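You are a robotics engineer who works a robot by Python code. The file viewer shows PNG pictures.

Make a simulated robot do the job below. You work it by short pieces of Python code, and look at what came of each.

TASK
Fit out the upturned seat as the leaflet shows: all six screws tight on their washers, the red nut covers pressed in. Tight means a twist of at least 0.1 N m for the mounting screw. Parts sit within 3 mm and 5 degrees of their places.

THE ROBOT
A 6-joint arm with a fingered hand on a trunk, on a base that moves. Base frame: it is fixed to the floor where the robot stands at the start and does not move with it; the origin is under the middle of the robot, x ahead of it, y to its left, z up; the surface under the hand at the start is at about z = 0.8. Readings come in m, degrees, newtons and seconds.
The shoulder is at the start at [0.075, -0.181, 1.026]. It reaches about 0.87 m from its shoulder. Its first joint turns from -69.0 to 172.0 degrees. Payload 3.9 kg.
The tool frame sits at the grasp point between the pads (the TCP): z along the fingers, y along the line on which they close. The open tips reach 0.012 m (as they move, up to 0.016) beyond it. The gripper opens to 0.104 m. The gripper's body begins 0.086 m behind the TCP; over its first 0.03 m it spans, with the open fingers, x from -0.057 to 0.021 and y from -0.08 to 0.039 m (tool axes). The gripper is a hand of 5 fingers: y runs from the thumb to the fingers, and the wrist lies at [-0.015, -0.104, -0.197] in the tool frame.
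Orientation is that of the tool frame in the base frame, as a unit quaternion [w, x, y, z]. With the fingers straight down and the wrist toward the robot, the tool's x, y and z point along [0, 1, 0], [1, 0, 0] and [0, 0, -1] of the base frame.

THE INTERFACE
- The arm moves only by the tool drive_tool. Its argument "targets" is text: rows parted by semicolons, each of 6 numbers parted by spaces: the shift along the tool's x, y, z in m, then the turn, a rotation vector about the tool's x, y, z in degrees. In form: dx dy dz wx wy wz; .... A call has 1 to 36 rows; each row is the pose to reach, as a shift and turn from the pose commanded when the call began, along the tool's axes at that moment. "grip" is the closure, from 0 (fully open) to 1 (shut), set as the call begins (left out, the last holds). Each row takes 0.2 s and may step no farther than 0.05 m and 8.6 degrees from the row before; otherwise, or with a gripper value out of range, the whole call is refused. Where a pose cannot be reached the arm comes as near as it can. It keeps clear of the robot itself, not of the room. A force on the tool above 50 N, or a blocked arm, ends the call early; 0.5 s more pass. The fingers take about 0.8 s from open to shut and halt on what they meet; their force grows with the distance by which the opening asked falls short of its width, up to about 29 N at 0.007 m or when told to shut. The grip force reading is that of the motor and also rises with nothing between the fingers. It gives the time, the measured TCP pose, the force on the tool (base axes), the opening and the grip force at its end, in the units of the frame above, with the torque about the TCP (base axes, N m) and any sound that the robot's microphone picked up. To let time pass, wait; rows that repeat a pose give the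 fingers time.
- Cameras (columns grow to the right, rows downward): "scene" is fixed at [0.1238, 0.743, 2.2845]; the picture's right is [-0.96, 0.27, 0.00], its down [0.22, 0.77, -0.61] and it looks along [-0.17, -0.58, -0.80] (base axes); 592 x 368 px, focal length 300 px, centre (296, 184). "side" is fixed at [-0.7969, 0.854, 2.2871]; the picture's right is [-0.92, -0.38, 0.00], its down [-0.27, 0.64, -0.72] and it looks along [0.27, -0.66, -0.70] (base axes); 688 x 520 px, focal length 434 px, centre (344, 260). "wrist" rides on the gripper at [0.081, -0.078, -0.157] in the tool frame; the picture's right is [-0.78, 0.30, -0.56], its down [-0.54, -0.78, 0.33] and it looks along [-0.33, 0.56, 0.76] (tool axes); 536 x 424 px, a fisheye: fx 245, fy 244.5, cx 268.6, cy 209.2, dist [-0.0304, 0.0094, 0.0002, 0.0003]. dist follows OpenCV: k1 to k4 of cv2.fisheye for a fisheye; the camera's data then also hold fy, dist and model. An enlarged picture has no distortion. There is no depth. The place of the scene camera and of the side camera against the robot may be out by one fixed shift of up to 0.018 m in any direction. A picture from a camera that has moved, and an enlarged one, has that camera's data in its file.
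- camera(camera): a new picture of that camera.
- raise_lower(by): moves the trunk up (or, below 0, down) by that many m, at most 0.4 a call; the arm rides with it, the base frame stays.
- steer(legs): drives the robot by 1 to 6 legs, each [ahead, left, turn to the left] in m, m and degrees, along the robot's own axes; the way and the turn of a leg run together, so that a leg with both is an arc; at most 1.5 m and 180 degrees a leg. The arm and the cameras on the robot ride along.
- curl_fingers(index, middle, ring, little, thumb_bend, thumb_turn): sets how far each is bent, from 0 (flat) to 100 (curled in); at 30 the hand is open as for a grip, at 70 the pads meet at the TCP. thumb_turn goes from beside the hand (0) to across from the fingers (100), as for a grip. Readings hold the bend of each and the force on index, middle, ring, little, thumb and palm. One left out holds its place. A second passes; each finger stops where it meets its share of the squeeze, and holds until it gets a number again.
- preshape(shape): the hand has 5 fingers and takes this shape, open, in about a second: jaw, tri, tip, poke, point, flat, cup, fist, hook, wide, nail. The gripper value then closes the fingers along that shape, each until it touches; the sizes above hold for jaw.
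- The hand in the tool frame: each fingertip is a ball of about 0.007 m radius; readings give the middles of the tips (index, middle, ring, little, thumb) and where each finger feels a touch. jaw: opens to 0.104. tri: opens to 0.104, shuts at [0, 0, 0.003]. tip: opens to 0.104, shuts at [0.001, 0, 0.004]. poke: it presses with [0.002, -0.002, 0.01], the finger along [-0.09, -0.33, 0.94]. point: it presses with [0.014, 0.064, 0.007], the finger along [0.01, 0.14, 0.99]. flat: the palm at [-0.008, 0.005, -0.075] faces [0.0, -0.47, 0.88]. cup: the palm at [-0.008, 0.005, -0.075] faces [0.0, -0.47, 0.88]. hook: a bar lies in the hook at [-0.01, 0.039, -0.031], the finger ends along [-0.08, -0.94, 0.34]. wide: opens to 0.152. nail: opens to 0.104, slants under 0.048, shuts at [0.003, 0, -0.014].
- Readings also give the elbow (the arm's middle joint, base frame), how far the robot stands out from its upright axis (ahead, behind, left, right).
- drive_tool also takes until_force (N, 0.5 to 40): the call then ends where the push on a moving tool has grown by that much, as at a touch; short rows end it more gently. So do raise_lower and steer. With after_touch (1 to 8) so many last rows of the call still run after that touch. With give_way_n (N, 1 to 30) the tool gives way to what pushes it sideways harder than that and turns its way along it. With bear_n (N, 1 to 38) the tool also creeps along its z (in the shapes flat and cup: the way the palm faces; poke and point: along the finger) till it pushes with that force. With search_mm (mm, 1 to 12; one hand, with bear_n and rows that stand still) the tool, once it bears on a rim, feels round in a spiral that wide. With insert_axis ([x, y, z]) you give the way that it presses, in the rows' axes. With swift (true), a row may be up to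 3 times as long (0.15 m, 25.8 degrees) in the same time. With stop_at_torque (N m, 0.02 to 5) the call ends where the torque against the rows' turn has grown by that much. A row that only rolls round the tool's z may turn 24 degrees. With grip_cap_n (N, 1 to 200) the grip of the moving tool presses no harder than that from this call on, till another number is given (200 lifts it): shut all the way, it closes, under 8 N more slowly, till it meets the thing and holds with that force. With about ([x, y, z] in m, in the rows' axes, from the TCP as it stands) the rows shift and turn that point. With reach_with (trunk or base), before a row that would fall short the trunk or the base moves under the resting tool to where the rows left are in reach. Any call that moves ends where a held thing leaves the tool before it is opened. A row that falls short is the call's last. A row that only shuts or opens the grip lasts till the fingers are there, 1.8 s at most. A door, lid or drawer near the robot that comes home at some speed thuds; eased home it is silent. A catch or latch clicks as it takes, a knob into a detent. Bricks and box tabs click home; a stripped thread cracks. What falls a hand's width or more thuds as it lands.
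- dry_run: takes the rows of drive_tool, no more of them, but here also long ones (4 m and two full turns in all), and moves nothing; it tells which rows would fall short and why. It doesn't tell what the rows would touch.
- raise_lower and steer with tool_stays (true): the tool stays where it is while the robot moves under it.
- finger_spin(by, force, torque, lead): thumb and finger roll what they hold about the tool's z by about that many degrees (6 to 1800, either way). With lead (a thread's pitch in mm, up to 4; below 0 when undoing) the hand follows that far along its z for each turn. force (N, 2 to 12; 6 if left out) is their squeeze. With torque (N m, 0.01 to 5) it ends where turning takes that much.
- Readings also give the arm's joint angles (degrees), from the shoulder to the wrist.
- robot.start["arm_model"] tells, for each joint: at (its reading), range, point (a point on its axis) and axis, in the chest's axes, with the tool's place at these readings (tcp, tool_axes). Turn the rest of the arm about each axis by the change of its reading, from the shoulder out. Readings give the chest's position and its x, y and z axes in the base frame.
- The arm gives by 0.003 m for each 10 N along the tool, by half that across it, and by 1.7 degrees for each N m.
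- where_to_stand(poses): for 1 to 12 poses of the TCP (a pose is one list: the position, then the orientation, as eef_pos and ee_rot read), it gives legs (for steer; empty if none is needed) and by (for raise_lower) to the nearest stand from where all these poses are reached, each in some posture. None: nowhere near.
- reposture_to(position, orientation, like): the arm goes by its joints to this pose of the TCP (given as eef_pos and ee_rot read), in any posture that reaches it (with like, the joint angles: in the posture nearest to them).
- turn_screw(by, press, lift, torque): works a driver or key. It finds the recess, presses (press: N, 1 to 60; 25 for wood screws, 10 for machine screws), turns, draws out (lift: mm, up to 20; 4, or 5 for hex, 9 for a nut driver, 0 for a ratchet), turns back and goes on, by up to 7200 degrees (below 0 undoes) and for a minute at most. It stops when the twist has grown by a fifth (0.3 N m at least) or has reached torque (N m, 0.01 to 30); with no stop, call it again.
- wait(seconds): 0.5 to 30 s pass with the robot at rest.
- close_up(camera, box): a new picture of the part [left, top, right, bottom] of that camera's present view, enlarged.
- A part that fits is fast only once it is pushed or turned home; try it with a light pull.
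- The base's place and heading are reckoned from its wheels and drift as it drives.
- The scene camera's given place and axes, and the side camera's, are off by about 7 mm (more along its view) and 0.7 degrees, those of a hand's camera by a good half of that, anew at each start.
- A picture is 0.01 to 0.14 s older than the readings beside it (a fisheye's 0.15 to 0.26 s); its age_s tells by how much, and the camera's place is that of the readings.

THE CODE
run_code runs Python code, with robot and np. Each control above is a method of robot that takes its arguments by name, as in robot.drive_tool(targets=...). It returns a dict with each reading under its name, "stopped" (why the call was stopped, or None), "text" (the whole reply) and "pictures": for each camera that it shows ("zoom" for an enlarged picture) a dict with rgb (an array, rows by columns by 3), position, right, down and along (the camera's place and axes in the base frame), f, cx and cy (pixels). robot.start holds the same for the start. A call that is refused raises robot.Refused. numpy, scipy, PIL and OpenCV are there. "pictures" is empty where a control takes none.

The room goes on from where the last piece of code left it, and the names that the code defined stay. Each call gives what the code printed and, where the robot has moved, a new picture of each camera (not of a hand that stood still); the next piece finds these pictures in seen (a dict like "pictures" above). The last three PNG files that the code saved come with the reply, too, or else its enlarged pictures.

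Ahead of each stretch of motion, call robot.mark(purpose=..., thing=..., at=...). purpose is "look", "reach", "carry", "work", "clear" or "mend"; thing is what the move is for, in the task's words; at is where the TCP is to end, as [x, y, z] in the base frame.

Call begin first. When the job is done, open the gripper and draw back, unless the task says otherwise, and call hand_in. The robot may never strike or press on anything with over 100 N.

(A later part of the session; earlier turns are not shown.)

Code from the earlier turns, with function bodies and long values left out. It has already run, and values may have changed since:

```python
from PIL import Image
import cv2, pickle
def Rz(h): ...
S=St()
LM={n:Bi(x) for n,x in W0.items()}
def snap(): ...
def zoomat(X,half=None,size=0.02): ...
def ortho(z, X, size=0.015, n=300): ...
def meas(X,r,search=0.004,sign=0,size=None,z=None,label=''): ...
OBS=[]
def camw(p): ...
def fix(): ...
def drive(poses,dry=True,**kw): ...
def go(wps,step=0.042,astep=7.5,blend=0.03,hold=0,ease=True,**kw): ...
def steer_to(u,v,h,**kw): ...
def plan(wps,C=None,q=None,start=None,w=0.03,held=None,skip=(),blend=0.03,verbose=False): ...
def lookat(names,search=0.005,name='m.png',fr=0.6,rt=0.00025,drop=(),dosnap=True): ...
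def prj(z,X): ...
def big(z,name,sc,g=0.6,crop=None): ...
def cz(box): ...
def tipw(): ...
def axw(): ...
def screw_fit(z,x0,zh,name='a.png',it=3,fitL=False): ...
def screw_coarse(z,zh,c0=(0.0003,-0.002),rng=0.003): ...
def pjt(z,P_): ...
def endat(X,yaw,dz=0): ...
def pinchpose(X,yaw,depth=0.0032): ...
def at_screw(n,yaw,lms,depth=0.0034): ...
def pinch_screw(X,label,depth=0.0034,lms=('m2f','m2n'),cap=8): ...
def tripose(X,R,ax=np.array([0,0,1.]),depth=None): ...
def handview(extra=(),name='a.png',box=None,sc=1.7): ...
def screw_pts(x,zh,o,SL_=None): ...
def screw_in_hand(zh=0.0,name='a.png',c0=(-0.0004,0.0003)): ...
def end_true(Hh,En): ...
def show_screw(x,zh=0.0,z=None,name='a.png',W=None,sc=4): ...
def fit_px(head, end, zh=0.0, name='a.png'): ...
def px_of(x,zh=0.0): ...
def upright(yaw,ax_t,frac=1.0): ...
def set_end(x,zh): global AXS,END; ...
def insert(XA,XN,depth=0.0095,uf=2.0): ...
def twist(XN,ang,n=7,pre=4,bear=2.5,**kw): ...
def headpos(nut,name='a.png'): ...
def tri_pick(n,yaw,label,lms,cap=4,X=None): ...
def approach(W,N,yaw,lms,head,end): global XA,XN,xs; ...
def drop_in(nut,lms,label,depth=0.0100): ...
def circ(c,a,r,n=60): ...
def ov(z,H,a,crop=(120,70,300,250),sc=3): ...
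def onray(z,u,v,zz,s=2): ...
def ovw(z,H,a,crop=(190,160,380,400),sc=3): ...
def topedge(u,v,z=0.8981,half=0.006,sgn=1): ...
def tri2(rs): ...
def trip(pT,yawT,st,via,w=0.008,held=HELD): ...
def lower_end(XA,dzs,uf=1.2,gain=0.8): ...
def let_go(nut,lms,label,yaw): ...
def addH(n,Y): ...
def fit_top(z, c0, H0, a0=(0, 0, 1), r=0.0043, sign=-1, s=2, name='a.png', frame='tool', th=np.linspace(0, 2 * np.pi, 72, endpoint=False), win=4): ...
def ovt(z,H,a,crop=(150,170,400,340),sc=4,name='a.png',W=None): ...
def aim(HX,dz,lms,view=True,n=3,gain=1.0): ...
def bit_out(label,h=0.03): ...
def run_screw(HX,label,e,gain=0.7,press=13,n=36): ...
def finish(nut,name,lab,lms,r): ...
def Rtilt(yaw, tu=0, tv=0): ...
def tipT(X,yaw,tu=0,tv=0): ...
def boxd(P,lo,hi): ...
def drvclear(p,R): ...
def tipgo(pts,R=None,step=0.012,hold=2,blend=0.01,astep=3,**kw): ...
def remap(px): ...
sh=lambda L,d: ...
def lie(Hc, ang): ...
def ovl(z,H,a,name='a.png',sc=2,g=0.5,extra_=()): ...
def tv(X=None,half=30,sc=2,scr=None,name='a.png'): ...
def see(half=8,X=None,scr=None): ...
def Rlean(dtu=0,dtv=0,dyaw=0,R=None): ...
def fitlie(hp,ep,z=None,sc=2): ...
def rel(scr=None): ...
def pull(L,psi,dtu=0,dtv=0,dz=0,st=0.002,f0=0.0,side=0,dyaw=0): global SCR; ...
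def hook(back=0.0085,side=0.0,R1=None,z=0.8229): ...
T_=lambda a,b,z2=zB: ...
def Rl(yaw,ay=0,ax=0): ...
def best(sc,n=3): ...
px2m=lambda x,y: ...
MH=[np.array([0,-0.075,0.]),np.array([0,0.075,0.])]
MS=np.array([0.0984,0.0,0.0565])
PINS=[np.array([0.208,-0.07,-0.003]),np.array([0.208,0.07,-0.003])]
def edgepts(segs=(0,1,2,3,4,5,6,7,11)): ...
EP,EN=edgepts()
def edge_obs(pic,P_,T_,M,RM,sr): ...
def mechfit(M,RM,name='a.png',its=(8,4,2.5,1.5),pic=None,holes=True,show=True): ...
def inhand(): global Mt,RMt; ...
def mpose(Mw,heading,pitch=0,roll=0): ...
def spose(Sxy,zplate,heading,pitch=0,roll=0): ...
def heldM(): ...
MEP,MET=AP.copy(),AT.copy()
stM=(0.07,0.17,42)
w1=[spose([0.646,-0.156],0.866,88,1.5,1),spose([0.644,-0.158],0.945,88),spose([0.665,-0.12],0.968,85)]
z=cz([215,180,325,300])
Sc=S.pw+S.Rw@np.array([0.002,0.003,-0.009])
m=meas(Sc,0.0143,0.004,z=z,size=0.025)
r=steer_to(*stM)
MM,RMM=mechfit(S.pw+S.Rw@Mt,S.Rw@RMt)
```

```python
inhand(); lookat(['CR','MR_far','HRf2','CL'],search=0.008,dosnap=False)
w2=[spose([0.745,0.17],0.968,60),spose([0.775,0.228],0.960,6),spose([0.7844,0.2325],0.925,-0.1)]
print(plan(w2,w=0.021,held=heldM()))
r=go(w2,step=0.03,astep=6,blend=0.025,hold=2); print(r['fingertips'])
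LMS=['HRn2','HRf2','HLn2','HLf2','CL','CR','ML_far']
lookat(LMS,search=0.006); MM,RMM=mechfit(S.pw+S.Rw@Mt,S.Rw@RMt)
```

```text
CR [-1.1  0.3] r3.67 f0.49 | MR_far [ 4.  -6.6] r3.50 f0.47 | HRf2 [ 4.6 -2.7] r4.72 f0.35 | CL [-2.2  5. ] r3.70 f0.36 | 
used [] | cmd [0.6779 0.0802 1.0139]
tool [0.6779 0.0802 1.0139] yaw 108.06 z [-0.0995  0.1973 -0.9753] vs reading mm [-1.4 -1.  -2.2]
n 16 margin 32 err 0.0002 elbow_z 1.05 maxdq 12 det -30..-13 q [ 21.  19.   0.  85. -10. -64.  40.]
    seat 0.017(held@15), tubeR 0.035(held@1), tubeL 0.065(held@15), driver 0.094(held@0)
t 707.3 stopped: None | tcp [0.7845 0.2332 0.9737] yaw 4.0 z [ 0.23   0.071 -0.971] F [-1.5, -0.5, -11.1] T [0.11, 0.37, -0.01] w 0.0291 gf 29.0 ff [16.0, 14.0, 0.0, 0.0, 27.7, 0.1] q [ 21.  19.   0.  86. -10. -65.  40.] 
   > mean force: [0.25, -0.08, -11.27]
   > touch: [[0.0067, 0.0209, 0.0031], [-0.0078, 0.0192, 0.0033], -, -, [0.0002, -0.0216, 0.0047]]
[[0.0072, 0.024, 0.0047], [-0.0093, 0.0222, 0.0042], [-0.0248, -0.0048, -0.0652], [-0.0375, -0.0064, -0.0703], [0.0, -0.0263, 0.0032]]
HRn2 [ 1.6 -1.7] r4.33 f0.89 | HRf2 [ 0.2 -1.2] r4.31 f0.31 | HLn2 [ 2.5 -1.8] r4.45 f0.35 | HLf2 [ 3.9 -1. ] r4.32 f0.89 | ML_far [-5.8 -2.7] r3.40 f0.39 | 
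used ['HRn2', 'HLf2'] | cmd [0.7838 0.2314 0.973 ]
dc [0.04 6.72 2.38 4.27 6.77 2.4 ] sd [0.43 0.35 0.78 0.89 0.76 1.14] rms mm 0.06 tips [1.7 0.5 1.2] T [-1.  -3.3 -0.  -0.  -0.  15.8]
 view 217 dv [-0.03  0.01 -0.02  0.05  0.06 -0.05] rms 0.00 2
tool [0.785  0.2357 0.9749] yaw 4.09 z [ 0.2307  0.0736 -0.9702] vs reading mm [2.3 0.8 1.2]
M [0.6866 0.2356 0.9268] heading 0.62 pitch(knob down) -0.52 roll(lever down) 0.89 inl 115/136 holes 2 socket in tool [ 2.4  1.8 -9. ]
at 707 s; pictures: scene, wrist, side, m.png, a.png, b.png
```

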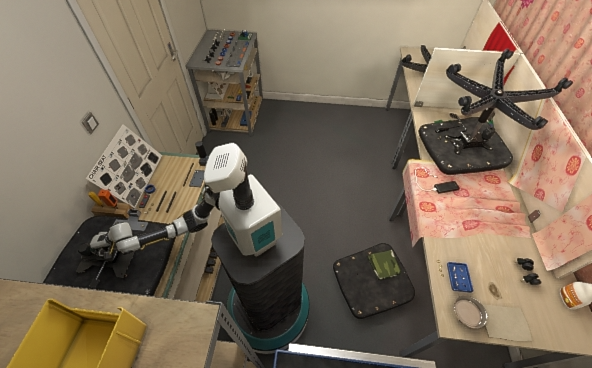

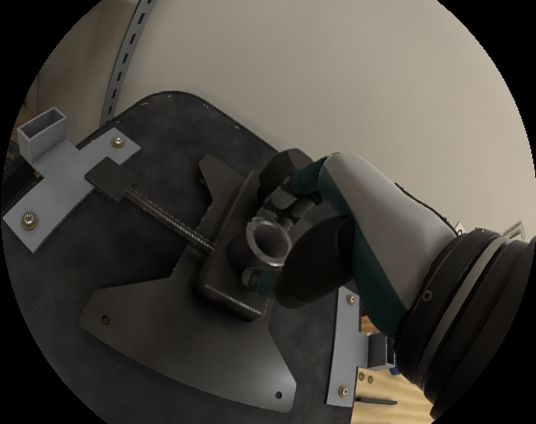

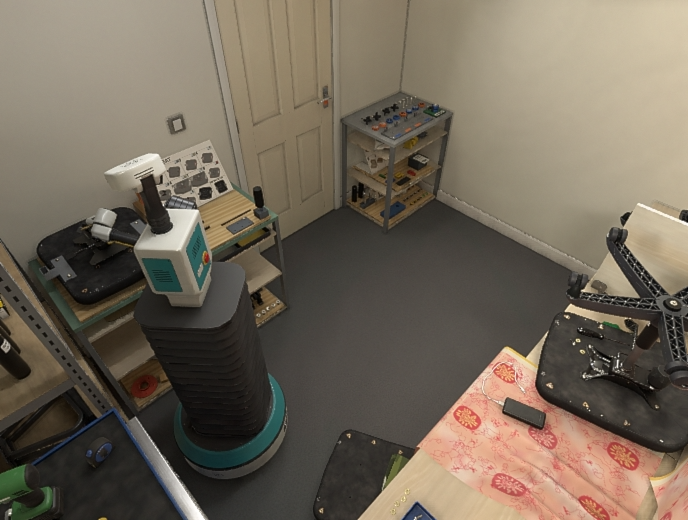

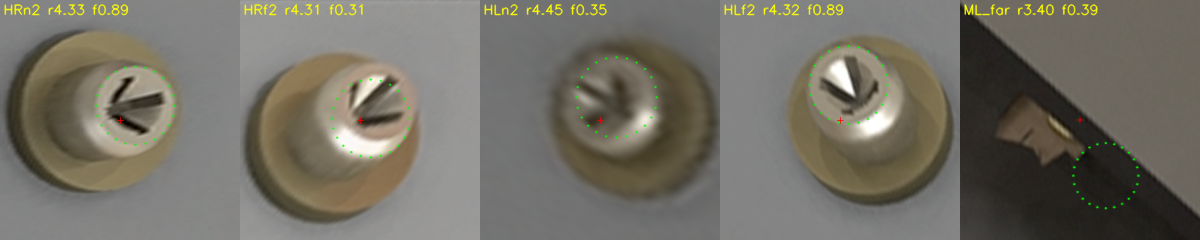

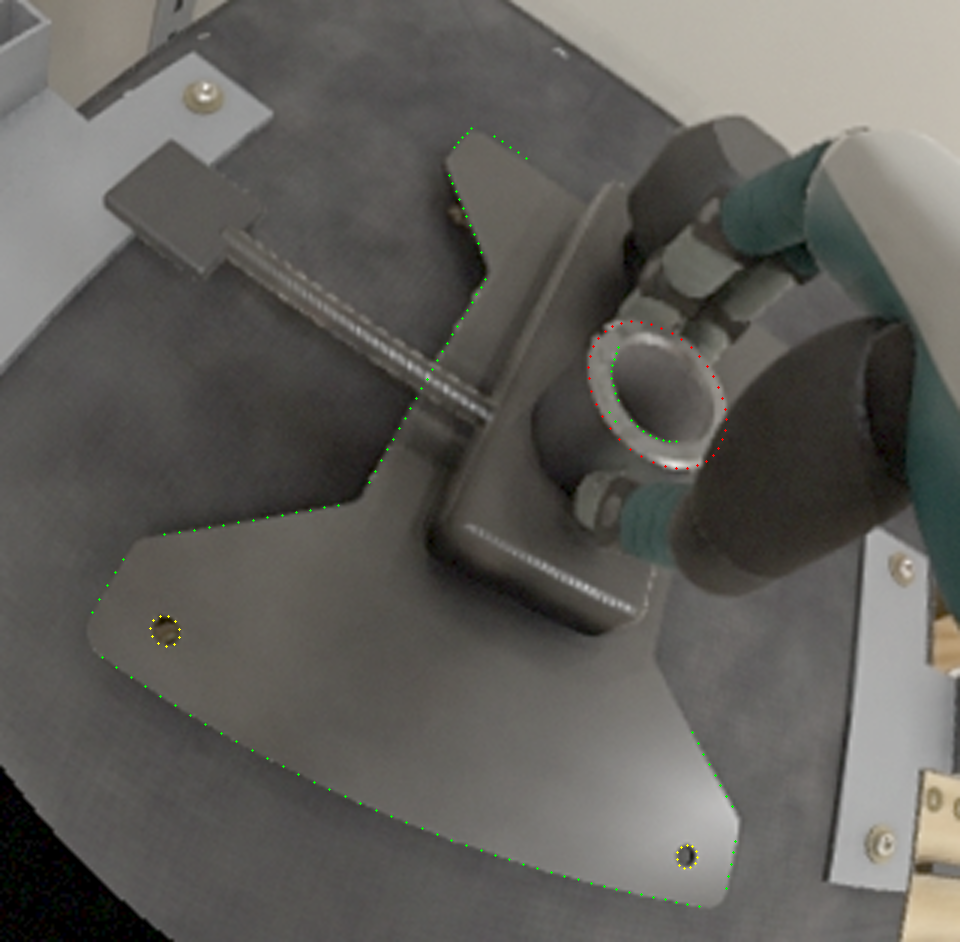

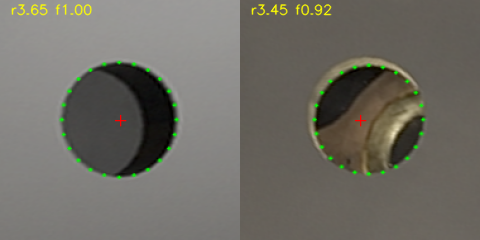

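```python
inhand(); OBS[:]=[o for o in OBS if o[1]!=S.view]
LMS=['HRn2','HRf2','HLn2','HLf2']; lookat(LMS,search=0.0012,dosnap=False,fr=0.5)
MM,RMM=S.pw+S.Rw@Mt,S.Rw@RMt; print(MM,np.degrees(np.arctan2(RMM[1,0],RMM[0,0])))
def thru(nut,h,name='c.png'):
    z=zoomat(MM+RMM@h,half=10); v=cv2.resize(np.clip(255*(z['rgb']/255.)**0.55,0,255).astype('uint8')[168:368,168:368],None,fx=3,fy=3,interpolation=cv2.INTER_CUBIC)
    for c,r_,col in((LM[nut],0.00355,(0,255,0)),(LM[nut],0.0058,(0,255,255)),(MM+RMM@h,0.00365,(255,255,0))):
        for p in circ(c,np.array([0,0,1.]),r_,30): q=(prj(z,p)-168+.5)*3-.5; cv2.circle(v,(int(round(q[0])),int(round(q[1]))),1,col,-1)
    return v
Image.fromarray(np.hstack([thru('ML_near',MH[1]),thru('MR_near',MH[0])])).save('c.png')
```

```text
HRn2 [-0.  -0.1] r4.34 f0.86 | HRf2 [-1.3  0.6] r4.28 f0.31 | HLn2 [ 0.3 -0.3] r4.48 f0.33 | HLf2 [-0. -0.] r4.29 f0.88 | 
used ['HRn2', 'HLf2'] | cmd [0.785  0.2357 0.9749]
dc [0.04 6.72 2.38 4.27 6.77 2.4 ] sd [0.43 0.35 0.78 0.89 0.76 1.14] rms mm 0.06 tips [1.7 0.5 1.2] T [-0.9 -3.3 -0.  -0.  -0.  15.8]
 view 217 dv [-0.03  0.01 -0.02  0.05  0.06 -0.05] rms 0.00 2
tool [0.785  0.2358 0.9749] yaw 4.10 z [ 0.2307  0.0736 -0.9702] vs reading mm [2.3 0.8 1.2]
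[0.6866 0.2357 0.9268] 0.6278939697553703
at 707 s; pictures: m.png, c.png
```

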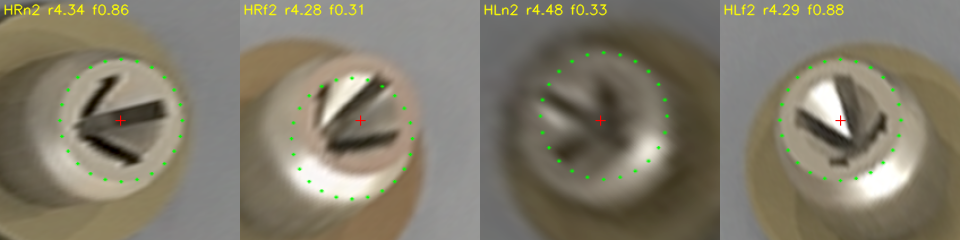

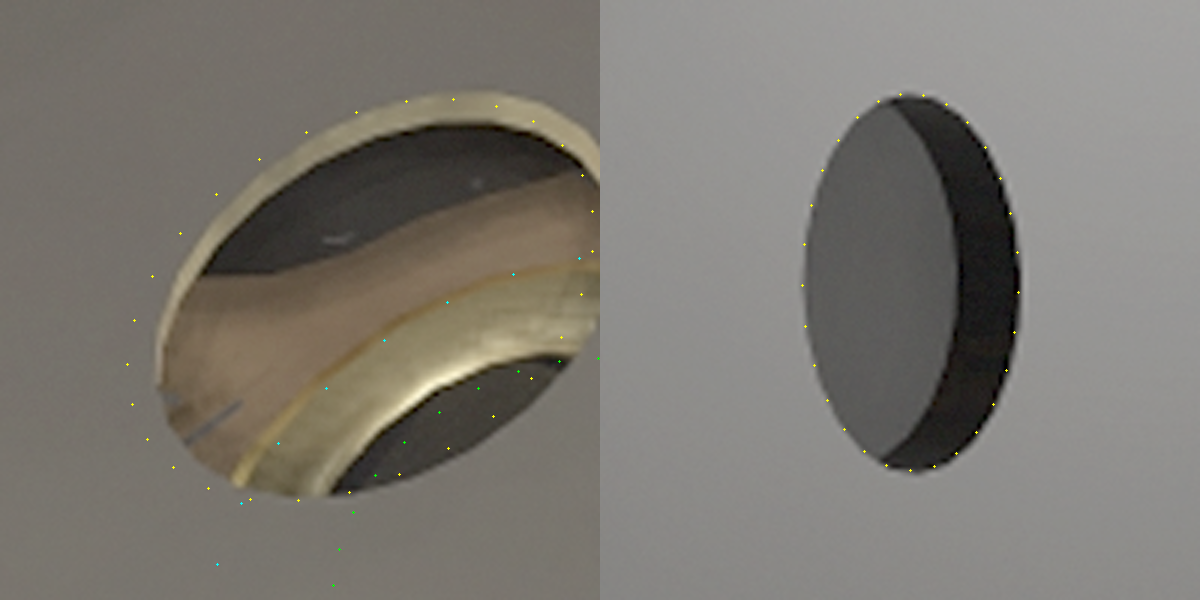

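```python
MT=(LM['MR_near']+LM['ML_near'])/2; PT=(LM['MR_far']+LM['ML_far'])/2; HT=np.degrees(np.arctan2(PT[1]-MT[1],PT[0]-MT[0])); print(MT,PT,HT)
def mstate():
    global MM,RMM
    lookat(LMS,search=0.004); MM,RMM=mechfit(S.pw+S.Rw@Mt,S.Rw@RMt,its=(4,2.5,1.5)); inhand()
    print('pins-nuts mm',[((MM+RMM@p-LM[n])*1000).round(1) for p,n in zip(PINS,('MR_far','ML_far'))],'holes-nuts',[((MM+RMM@p-LM[n])*1000).round(1) for p,n in zip(MH,('MR_near','ML_near'))])
r=go([mpose([MT[0],MT[1],0.9135],HT,0.3,0)],step=0.005,astep=0.6,hold=3,until_force=3); mstate()
```

```text
[0.6867 0.2321 0.8933] [0.8946 0.2315 0.8933] -0.1574610656369294
t 709.1 stopped: None | tcp [0.7846 0.2294 0.9599] yaw 2.9 z [ 0.222  0.082 -0.972] F [-0.1, 0.2, -10.1] T [0.11, 0.41, -0.01] w 0.0291 gf 29.4 ff [15.8, 15.3, 0.0, 0.0, 27.9, 0.1] q [ 20.  19.   0.  85. -10. -64.  42.] 
   > mean force: [0.01, 0.12, -11.61]
   > touch: [[0.0067, 0.0199, 0.0032], [-0.0065, 0.0189, 0.0026], -, -, [0.0005, -0.0223, 0.0052]]
HRn2 [-1.5 -0.3] r4.33 f0.88 | HLn2 [-2.7 -1.4] r4.22 f0.32 | HLf2 [-2.3 -2.4] r4.26 f0.88 | 
used ['HRn2', 'HLf2'] | cmd [0.7858 0.2301 0.9601]
dc [0.04 6.72 2.38 4.28 6.76 2.39] sd [0.43 0.35 0.78 0.89 0.76 1.14] rms mm 0.06 tips [1.7 0.5 1.2] T [-0.2 -3.4 -0.  -0.  -0.  16.2]
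 view 218 dv [ 0.34  0.31  0.4   0.7  -0.96  0.62] rms 0.00 2
tool [0.7869 0.2294 0.9596] yaw 2.88 z [ 0.2193  0.0844 -0.972 ] vs reading mm [ 1.6 -0.2 -0.3]
M [0.6878 0.2317 0.9128] heading -0.45 pitch(knob down) 0.26 roll(lever down) 0.09 inl 113/136 holes 2 socket in tool [ 2.3  1.8 -8.9]
pins-nuts mm [array([ 0.8, -1.4, 15.7]), array([ 1.6, -1.4, 15.4])] holes-nuts [array([ 0.8, -0.4, 19.6]), array([ 1.6, -0.3, 19.3])]
at 709 s; pictures: scene, wrist, side, m.png, a.png, b.png
```

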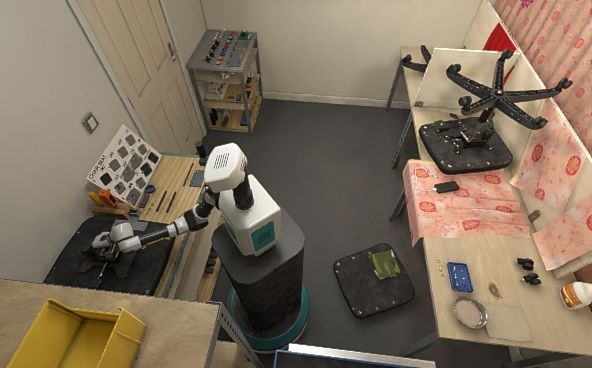

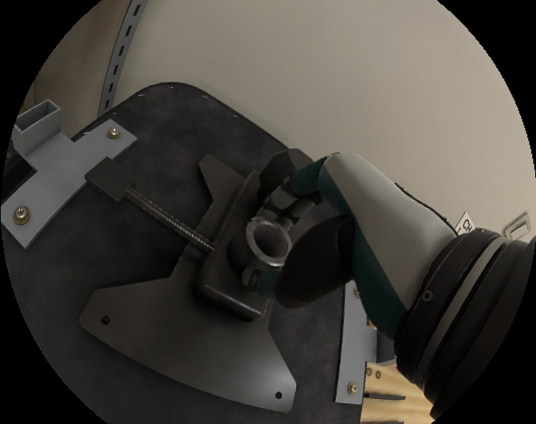

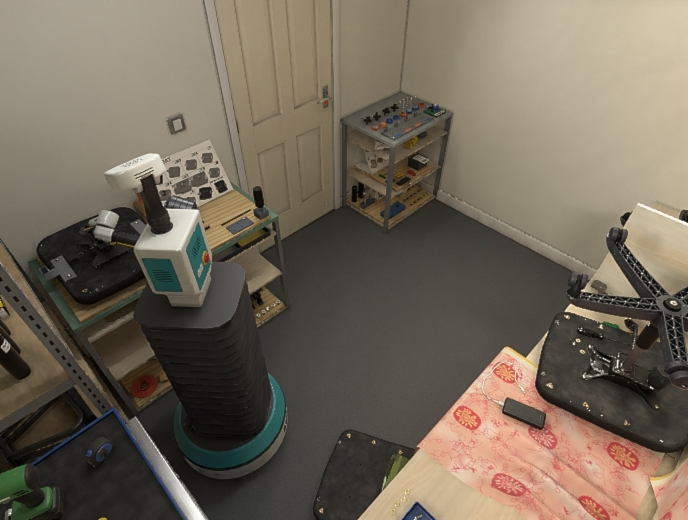

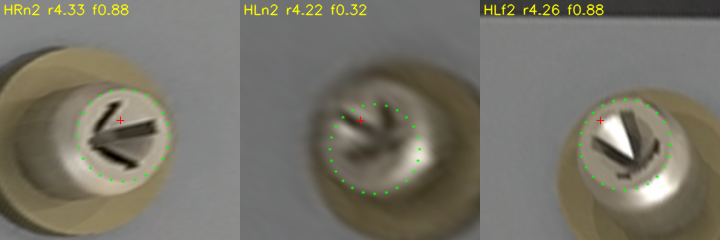

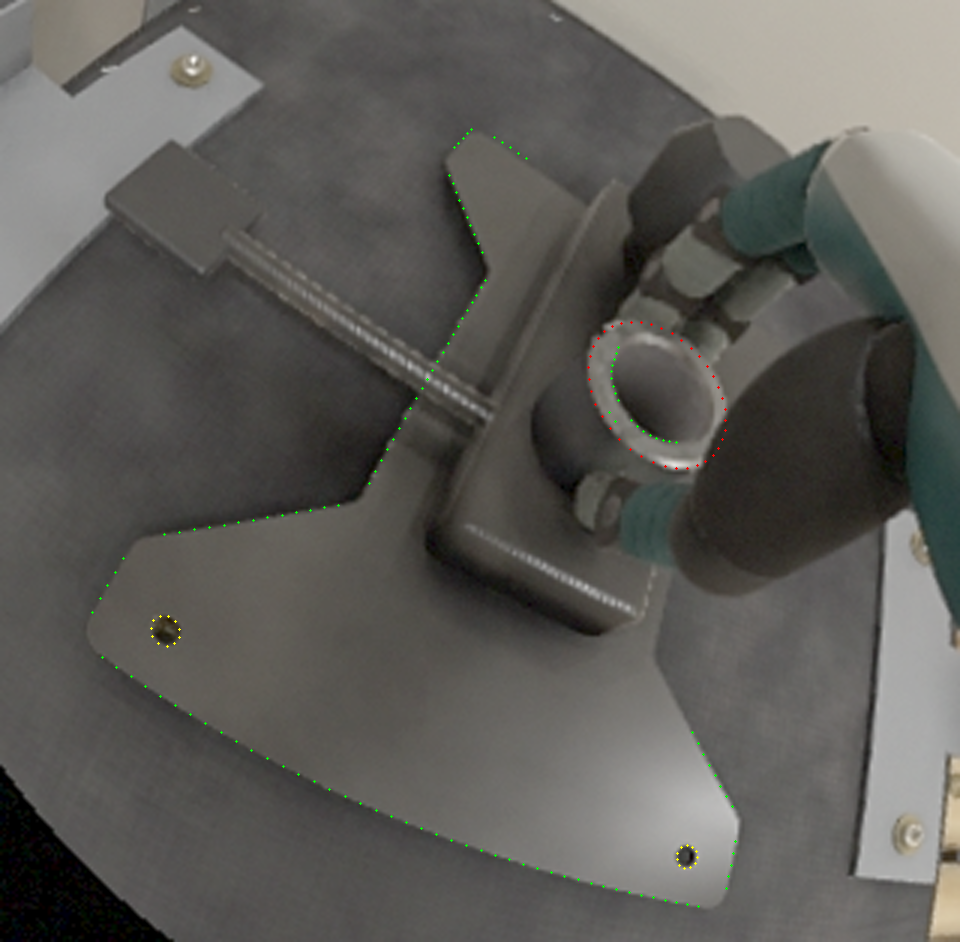

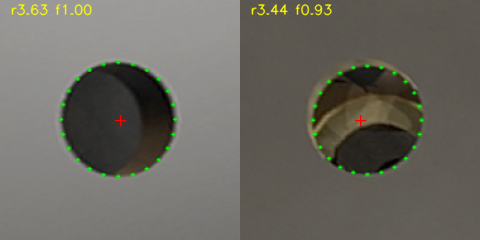

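```python
ps=[mpose([MT[0],MT[1],z],HT,0.3,0) for z in (0.912,0.9112,0.9105,0.909,0.9075,0.906,0.904,0.902,0.900,0.8985,0.897,0.8955)]
r=drive(ps,dry=False,until_force=2.5); mstate()
```

```text
t 711.8 stopped: stopped in row 11: the force on the tool changed by as much as was asked; the commanded pose now lies on the row's line, as far along as the tool got | tcp [0.7839 0.2296 0.9475] yaw 3.5 z [ 0.216  0.082 -0.973] F [0.1, -0.2, -10.6] T [0.1, 0.24, 0.05] w 0.0267 gf 29.0 ff [15.2, 12.9, 0.0, 0.1, 27.7, 0.1] q [ 20.  19.   0.  84. -10. -61.  42.] 
   > touch: [[0.0072, 0.0192, 0.0031], [-0.0078, 0.017, 0.0028], -, -, [-0.0001, -0.0233, 0.0029]]
   > stopped in row 11: the force on the tool changed by as much as was asked; the commanded pose now lies on the row's line, as far along as the tool got
HRn2 [-1.7  1.2] r4.30 f0.83 | HLn2 [-3.3 -0.3] r4.34 f0.31 | HLf2 [-1.5  1.1] r4.39 f0.88 | 
used ['HRn2', 'HLf2'] | cmd [0.7839 0.2296 0.9475]
dc [0.04 6.72 2.38 4.27 6.76 2.39] sd [0.43 0.35 0.78 0.89 0.76 1.13] rms mm 0.06 tips [1.7 0.5 1.2] T [ 0.3 -3.4 -0.  -0.   0.  15.7]
 view 219 dv [ 0.9  -0.46 -0.06 -0.68 -1.02 -0.03] rms 0.00 2
tool [0.7862 0.2301 0.9472] yaw 3.44 z [ 0.2177  0.0858 -0.9722] vs reading mm [ 1.6  0.9 -0.3]
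M [0.6865 0.2338 0.8961] heading -0.55 pitch(knob down) -1.45 roll(lever down) 0.46 inl 112/136 holes 2 socket in tool [ 4.  -0.7 -8. ]
pins-nuts mm [array([-0.6,  0.2,  5.6]), array([0.5, 0.3, 4.5])] holes-nuts [array([-0.7,  1.7,  3.4]), array([0.4, 1.7, 2.1])]
at 712 s; pictures: scene, wrist, side, m.png, a.png, b.png
```

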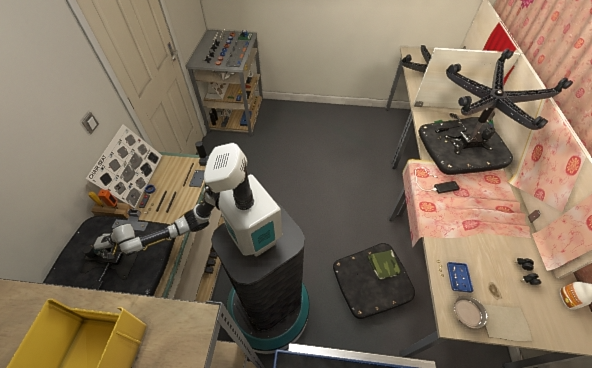

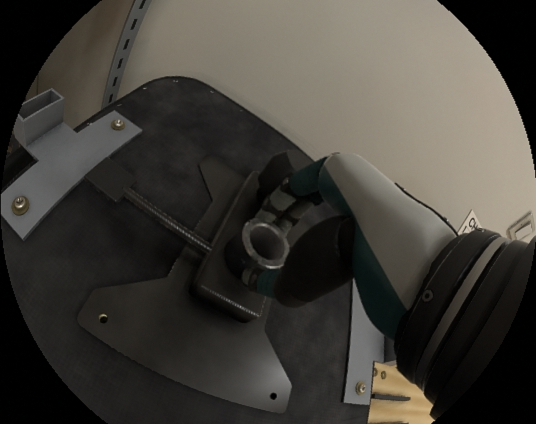

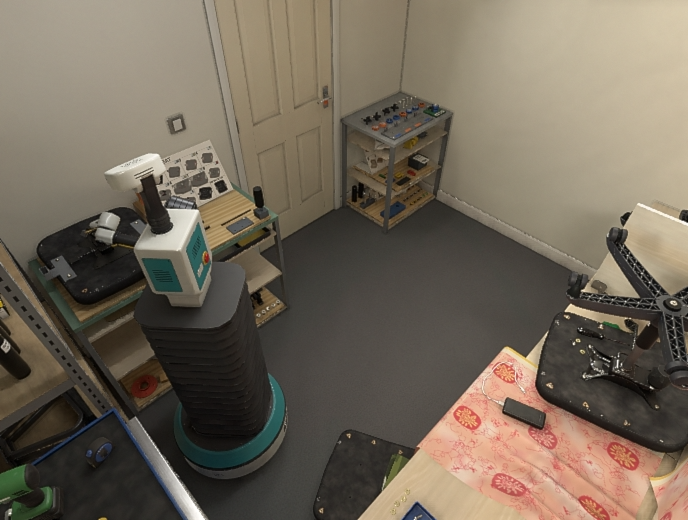

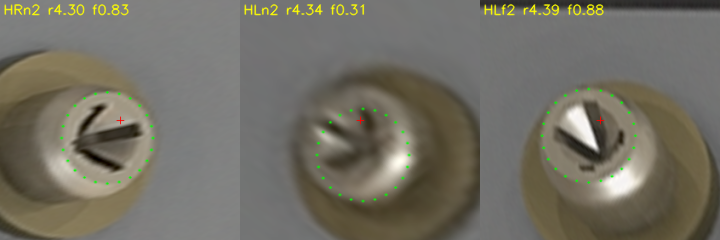

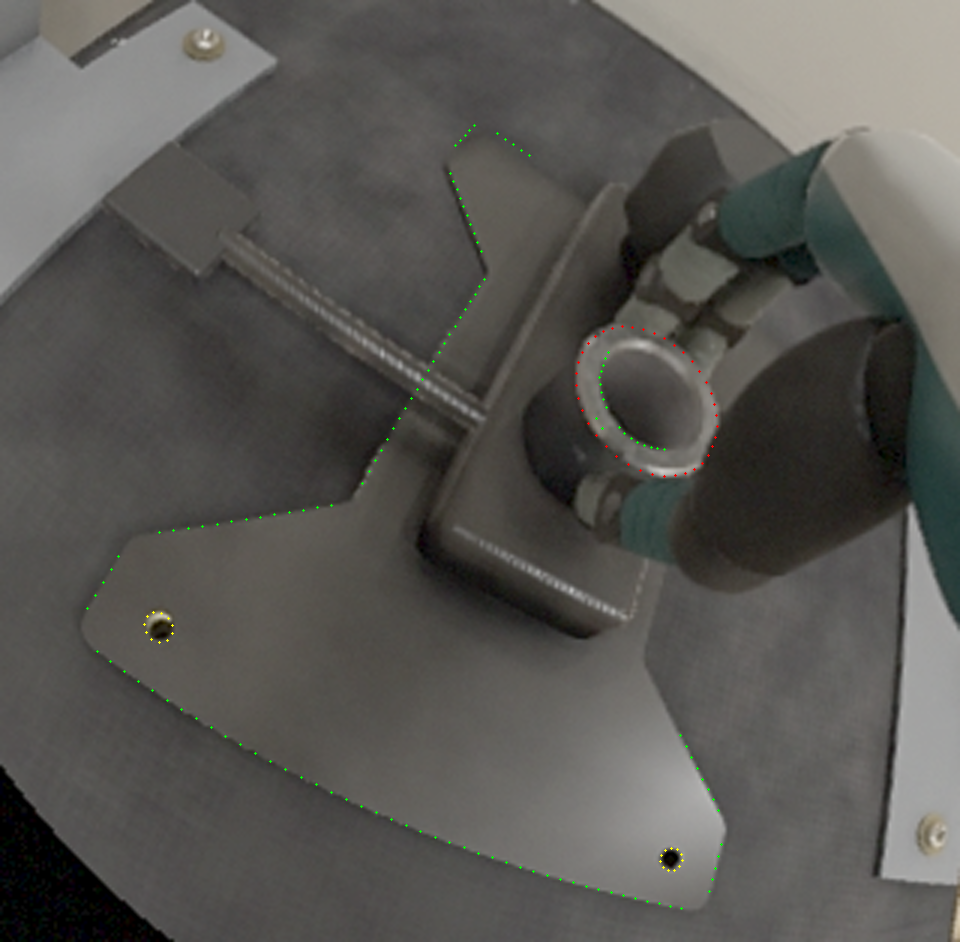

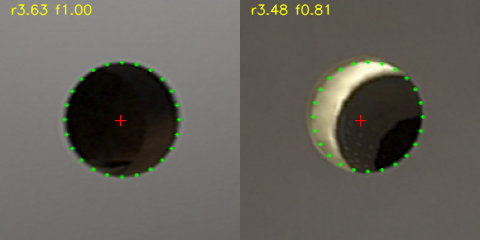

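```python
def wingview(name='a.png'):
    Mf=np.array([MM[0],MM[1],0.8965]); Rf=Rz(np.degrees(np.arctan2(RMM[1,0],RMM[0,0])))
    z=zoomat(Mf+Rf@[0.19,0.07,0],half=26); im=z['rgb'].astype('f4'); lo,hi=np.percentile(im,1),np.percentile(im,99); v=cv2.resize(np.clip(255*((im-lo).clip(0)/(hi-lo))**0.8,0,255).astype('uint8'),None,fx=2,fy=2,interpolation=cv2.INTER_CUBIC)
    for (M_,R_),col in(((Mf,Rf),(0,255,0)),((MM,RMM),(255,0,0))):
        for p in MEP[:len(EP)]: q=(prj(z,M_+R_@p)+.5)*2-.5; cv2.circle(v,(int(round(q[0])),int(round(q[1]))),2,col,-1)
    Image.fromarray(v).save(name)
wingview()
def holeview(name='c.png',zp=0.8965):
    vs=[]
    for n,h in(('ML_near',MH[1]),('MR_near',MH[0])):
        X=np.r_[LM[n][:2],zp]; z=zoomat(X,half=12); im=ortho(z,X,0.008,480); v=np.clip(255*(im/im.max())**0.5,0,255).astype('uint8').copy(); o=camw(z)[0]; k=0.016/480
        for c,r_,col in((LM[n],0.00355,(0,255,0)),(X,0.00365,(255,255,0))):
            for p in circ(c,np.array([0,0,1.]),r_,36): p=o+(p-o)*(zp-o[2])/(p[2]-o[2]); cv2.circle(v,(int(round(239.5-(p[1]-X[1])/k)),int(round(239.5-(p[0]-X[0])/k))),1,col,-1)
        vs.append(v)
    Image.fromarray(np.hstack(vs)).save(name)
holeview()
```

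```text
at 712 s; pictures: a.png, c.png
```

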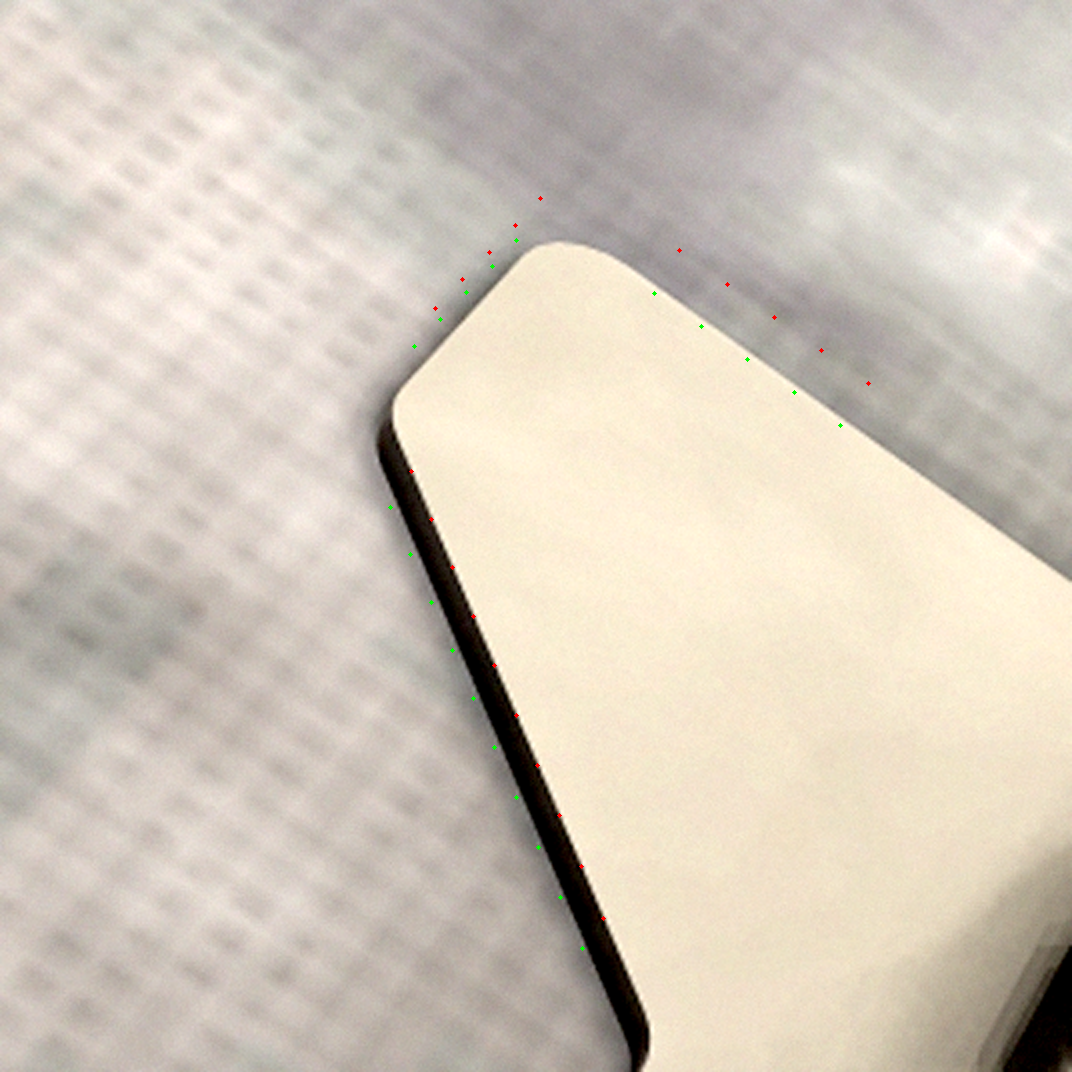

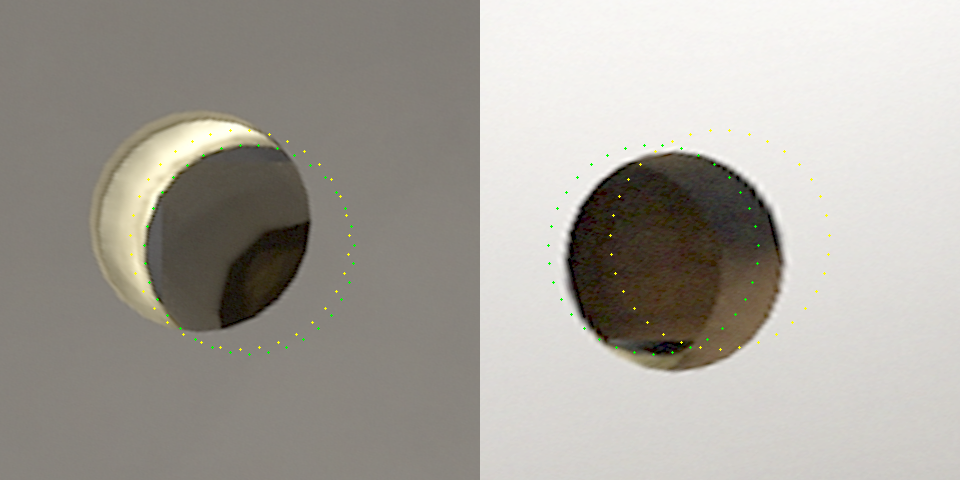

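```python
p0=S.pw+[0,-0.0009,0]; R0=Rz(0.45)@S.Rw
r=drive([(p0,R0),(p0,R0),(p0-[0,0,0.001],R0),(p0-[0,0,0.002],R0),(p0-[0,0,0.003],R0),(p0-[0,0,0.003],R0),(p0-[0,0,0.003],R0)],dry=False)
lookat(LMS,search=0.004); holeview()
```

```text
t 713.3 stopped: None | tcp [0.7841 0.2291 0.9465] yaw 3.3 z [ 0.221  0.083 -0.972] F [0.9, -0.7, -2.9] T [0.08, 0.24, 0.05] w 0.026 gf 29.0 ff [15.5, 12.7, 0.0, 0.0, 28.3, 0.0] q [ 20.  19.   0.  83. -10. -61.  42.] 
   > mean force: [0.23, -0.46, -3.94]
   > touch: [[0.0088, 0.0171, 0.0023], [-0.0068, 0.0162, 0.0029], -, -, [0.0007, -0.0232, 0.003]]
HRn2 [-1.1 -1.4] r4.33 f0.83 | HLn2 [-1.6 -2.3] r4.38 f0.31 | HLf2 [-0.2 -1.8] r4.34 f0.88 | 
used ['HRn2', 'HLf2'] | cmd [0.7862 0.2292 0.9442]
dc [0.04 6.72 2.38 4.27 6.76 2.39] sd [0.43 0.35 0.78 0.89 0.76 1.13] rms mm 0.06 tips [1.7 0.5 1.2] T [ 0.6 -3.3 -0.  -0.   0.  16. ]
 view 220 dv [ 0.23  0.62  0.02  0.68 -0.27  2.28] rms 0.00 2
tool [0.7862 0.2291 0.947 ] yaw 3.42 z [ 0.2214  0.0876 -0.9712] vs reading mm [ 1.9 -0.4  0.5]
at 713 s; pictures: scene, wrist, side, m.png, c.png
```

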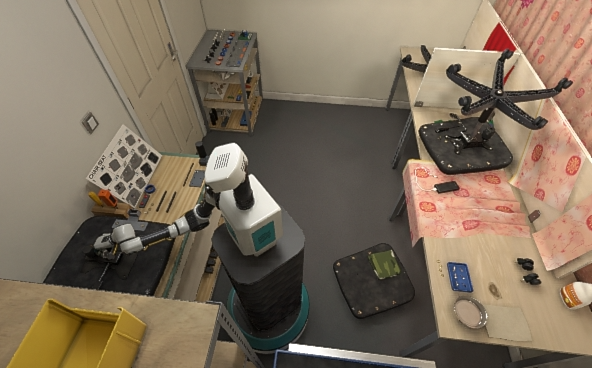

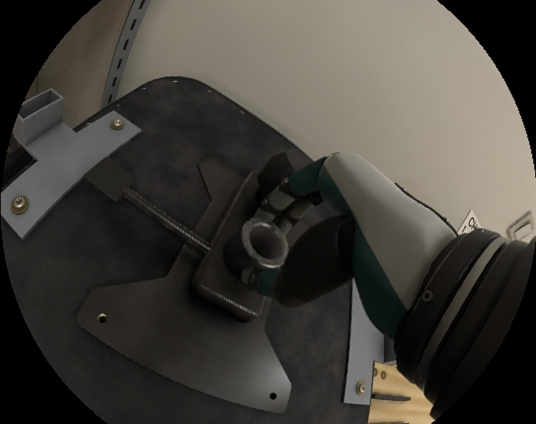

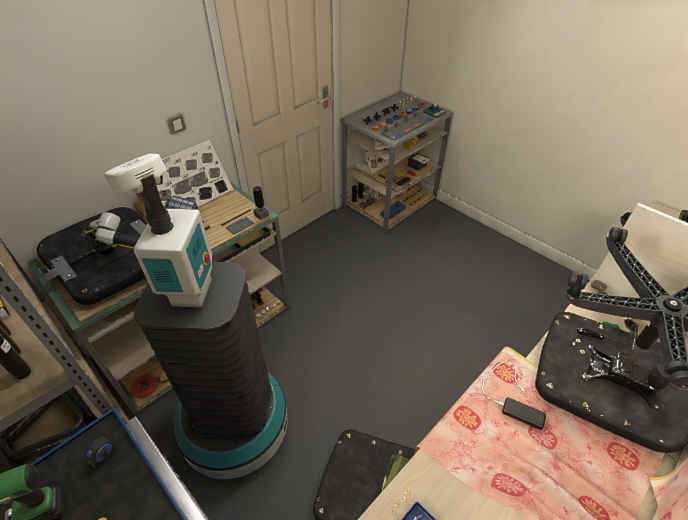

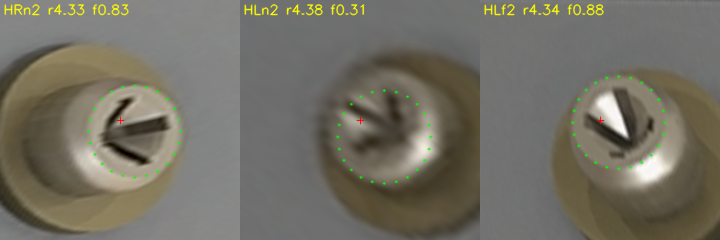

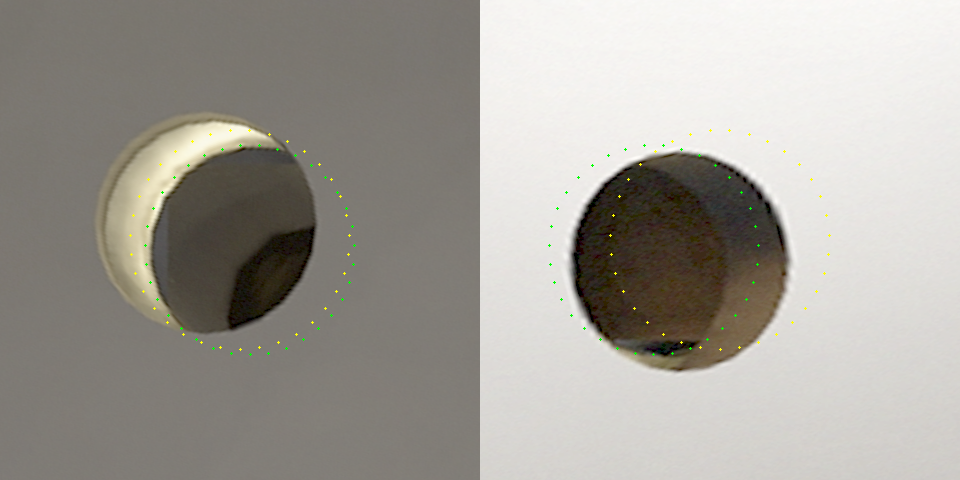

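```python
p0=S.pw.copy(); R0=S.Rw.copy()
r=drive([(p0+[0,0,0.0015],R0),(p0+[0,-0.0003,0.003],R0),(p0+[0,-0.0008,0.003],R0),(p0+[0,-0.0013,0.003],R0),(p0+[0,-0.0013,0.003],R0),(p0+[0,-0.0013,0.003],R0)],dry=False)
lookat(LMS,search=0.004); holeview()
```

```text
t 714.8 stopped: None | tcp [0.7853 0.2275 0.9464] yaw 3.4 z [ 0.217  0.083 -0.973] F [1.1, 0.9, -10.0] T [0.04, 0.21, 0.11] w 0.0258 gf 29.0 ff [15.9, 12.1, 0.1, 0.1, 27.4, 0.1] q [ 20.  19.   0.  84. -10. -61.  42.] 
   > mean force: [0.82, 1.14, -8.87]
   > touch: [[0.0075, 0.0188, 0.0029], [-0.0068, 0.0164, 0.0036], -, -, [0.0017, -0.0232, 0.0031]]
HRn2 [0.1 0.5] r4.29 f0.83 | HLn2 [-0.9 -2. ] r4.27 f0.39 | HLf2 [ 0.3 -1. ] r4.35 f0.86 | 
used ['HRn2', 'HLf2'] | cmd [0.7862 0.2278 0.95  ]
dc [0.04 6.72 2.38 4.28 6.76 2.38] sd [0.43 0.35 0.78 0.89 0.76 1.13] rms mm 0.06 tips [1.7 0.5 1.2] T [ 0.6 -3.4  0.  -0.  -0.  16. ]
 view 221 dv [-0.44  0.32  0.48 -0.28  0.36  1.16] rms 0.00 2
tool [0.786  0.2278 0.9472] yaw 3.45 z [ 0.2203  0.086  -0.9716] vs reading mm [0.7 0.3 0.8]
at 715 s; pictures: scene, wrist, side, m.png, c.png
```

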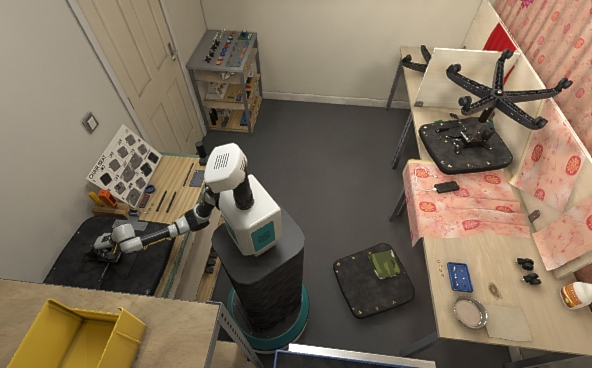

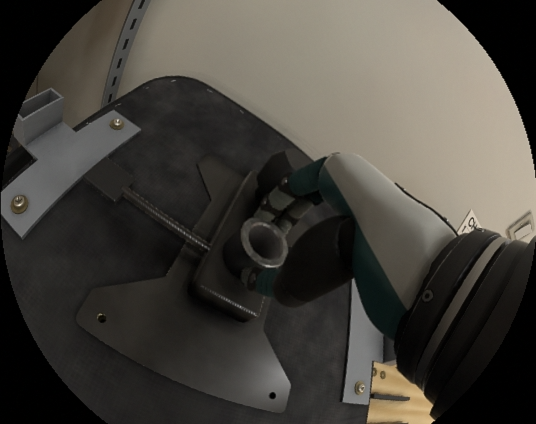

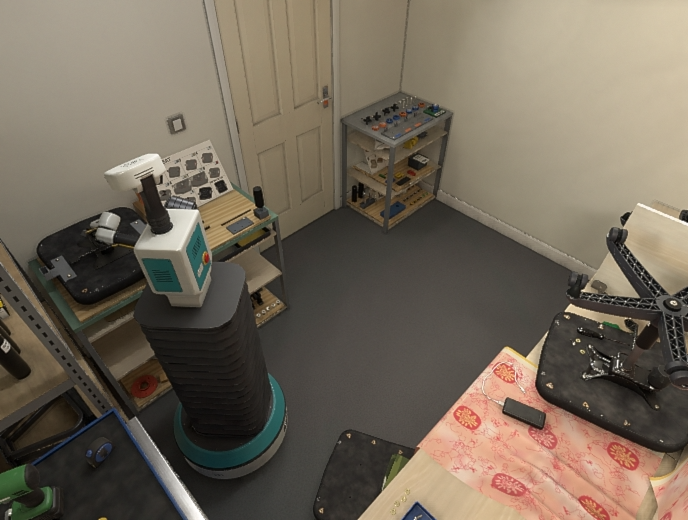

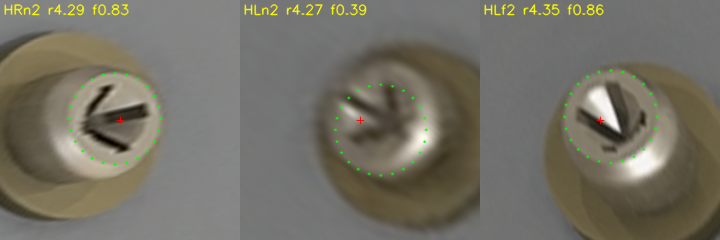

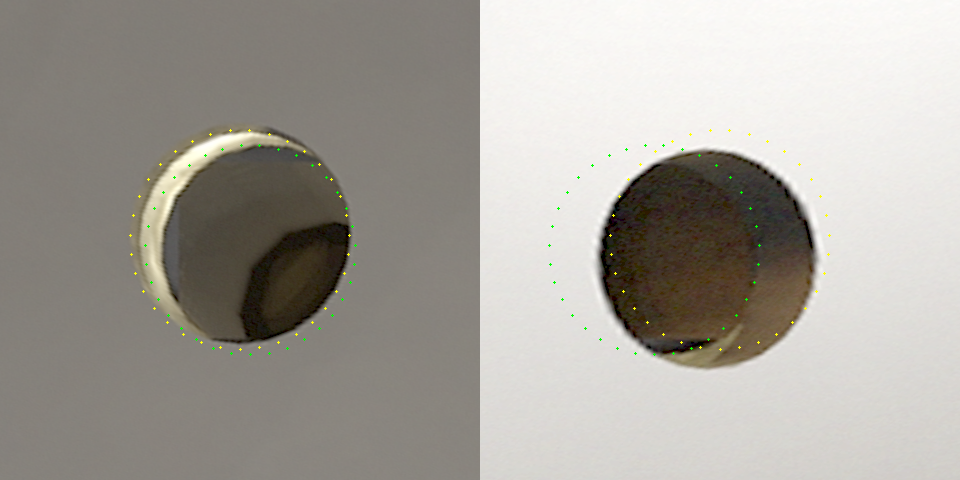

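```python
p0=S.pw.copy(); R0=S.Rw.copy()
r=drive([(p0+[0.0003,-0.0001,0],Rz(0.6)@R0),(p0+[0.0005,-0.0002,0],Rz(1.2)@R0),(p0+[0.0005,-0.0002,0],Rz(1.5)@R0),(p0+[0.0005,-0.0002,0],Rz(1.5)@R0),(p0+[0.0005,-0.0002,0],Rz(1.5)@R0)],dry=False)
lookat(LMS,search=0.004); holeview()
```

```text
t 715.9 stopped: None | tcp [0.7858 0.2269 0.9492] yaw 5.3 z [ 0.215  0.09  -0.973] F [-1.6, 1.0, -9.1] T [0.04, 0.24, 0.01] w 0.0257 gf 28.8 ff [15.9, 12.8, 0.0, 0.0, 28.7, 0.1] q [ 19.  20.   0.  84.  -7. -61.  40.] 
   > mean force: [-0.9, 0.84, -8.47]
   > touch: [[0.0065, 0.0187, 0.0024], [-0.0069, 0.0162, 0.0043], -, -, [0.0006, -0.0238, 0.0042]]
HRn2 [ 1.  -1.9] r4.31 f0.86 | HLn2 [-3.4 -2.9] r4.32 f0.32 | HLf2 [-2.6 -1. ] r4.36 f0.90 | 
used ['HRn2', 'HLf2'] | cmd [0.7865 0.2276 0.9472]
dc [0.04 6.72 2.37 4.28 6.76 2.38] sd [0.43 0.35 0.78 0.89 0.76 1.13] rms mm 0.06 tips [1.7 0.5 1.2] T [ 0.5 -3.4 -0.  -0.   0.  16.3]
 view 222 dv [ 0.19  0.17  0.07  3.64 -1.58 -4.59] rms 0.01 2
tool [0.7858 0.2266 0.9472] yaw 5.03 z [ 0.2182  0.0928 -0.9715] vs reading mm [ 0.2 -0.7 -2. ]
at 716 s; pictures: scene, wrist, side, m.png, c.png
```

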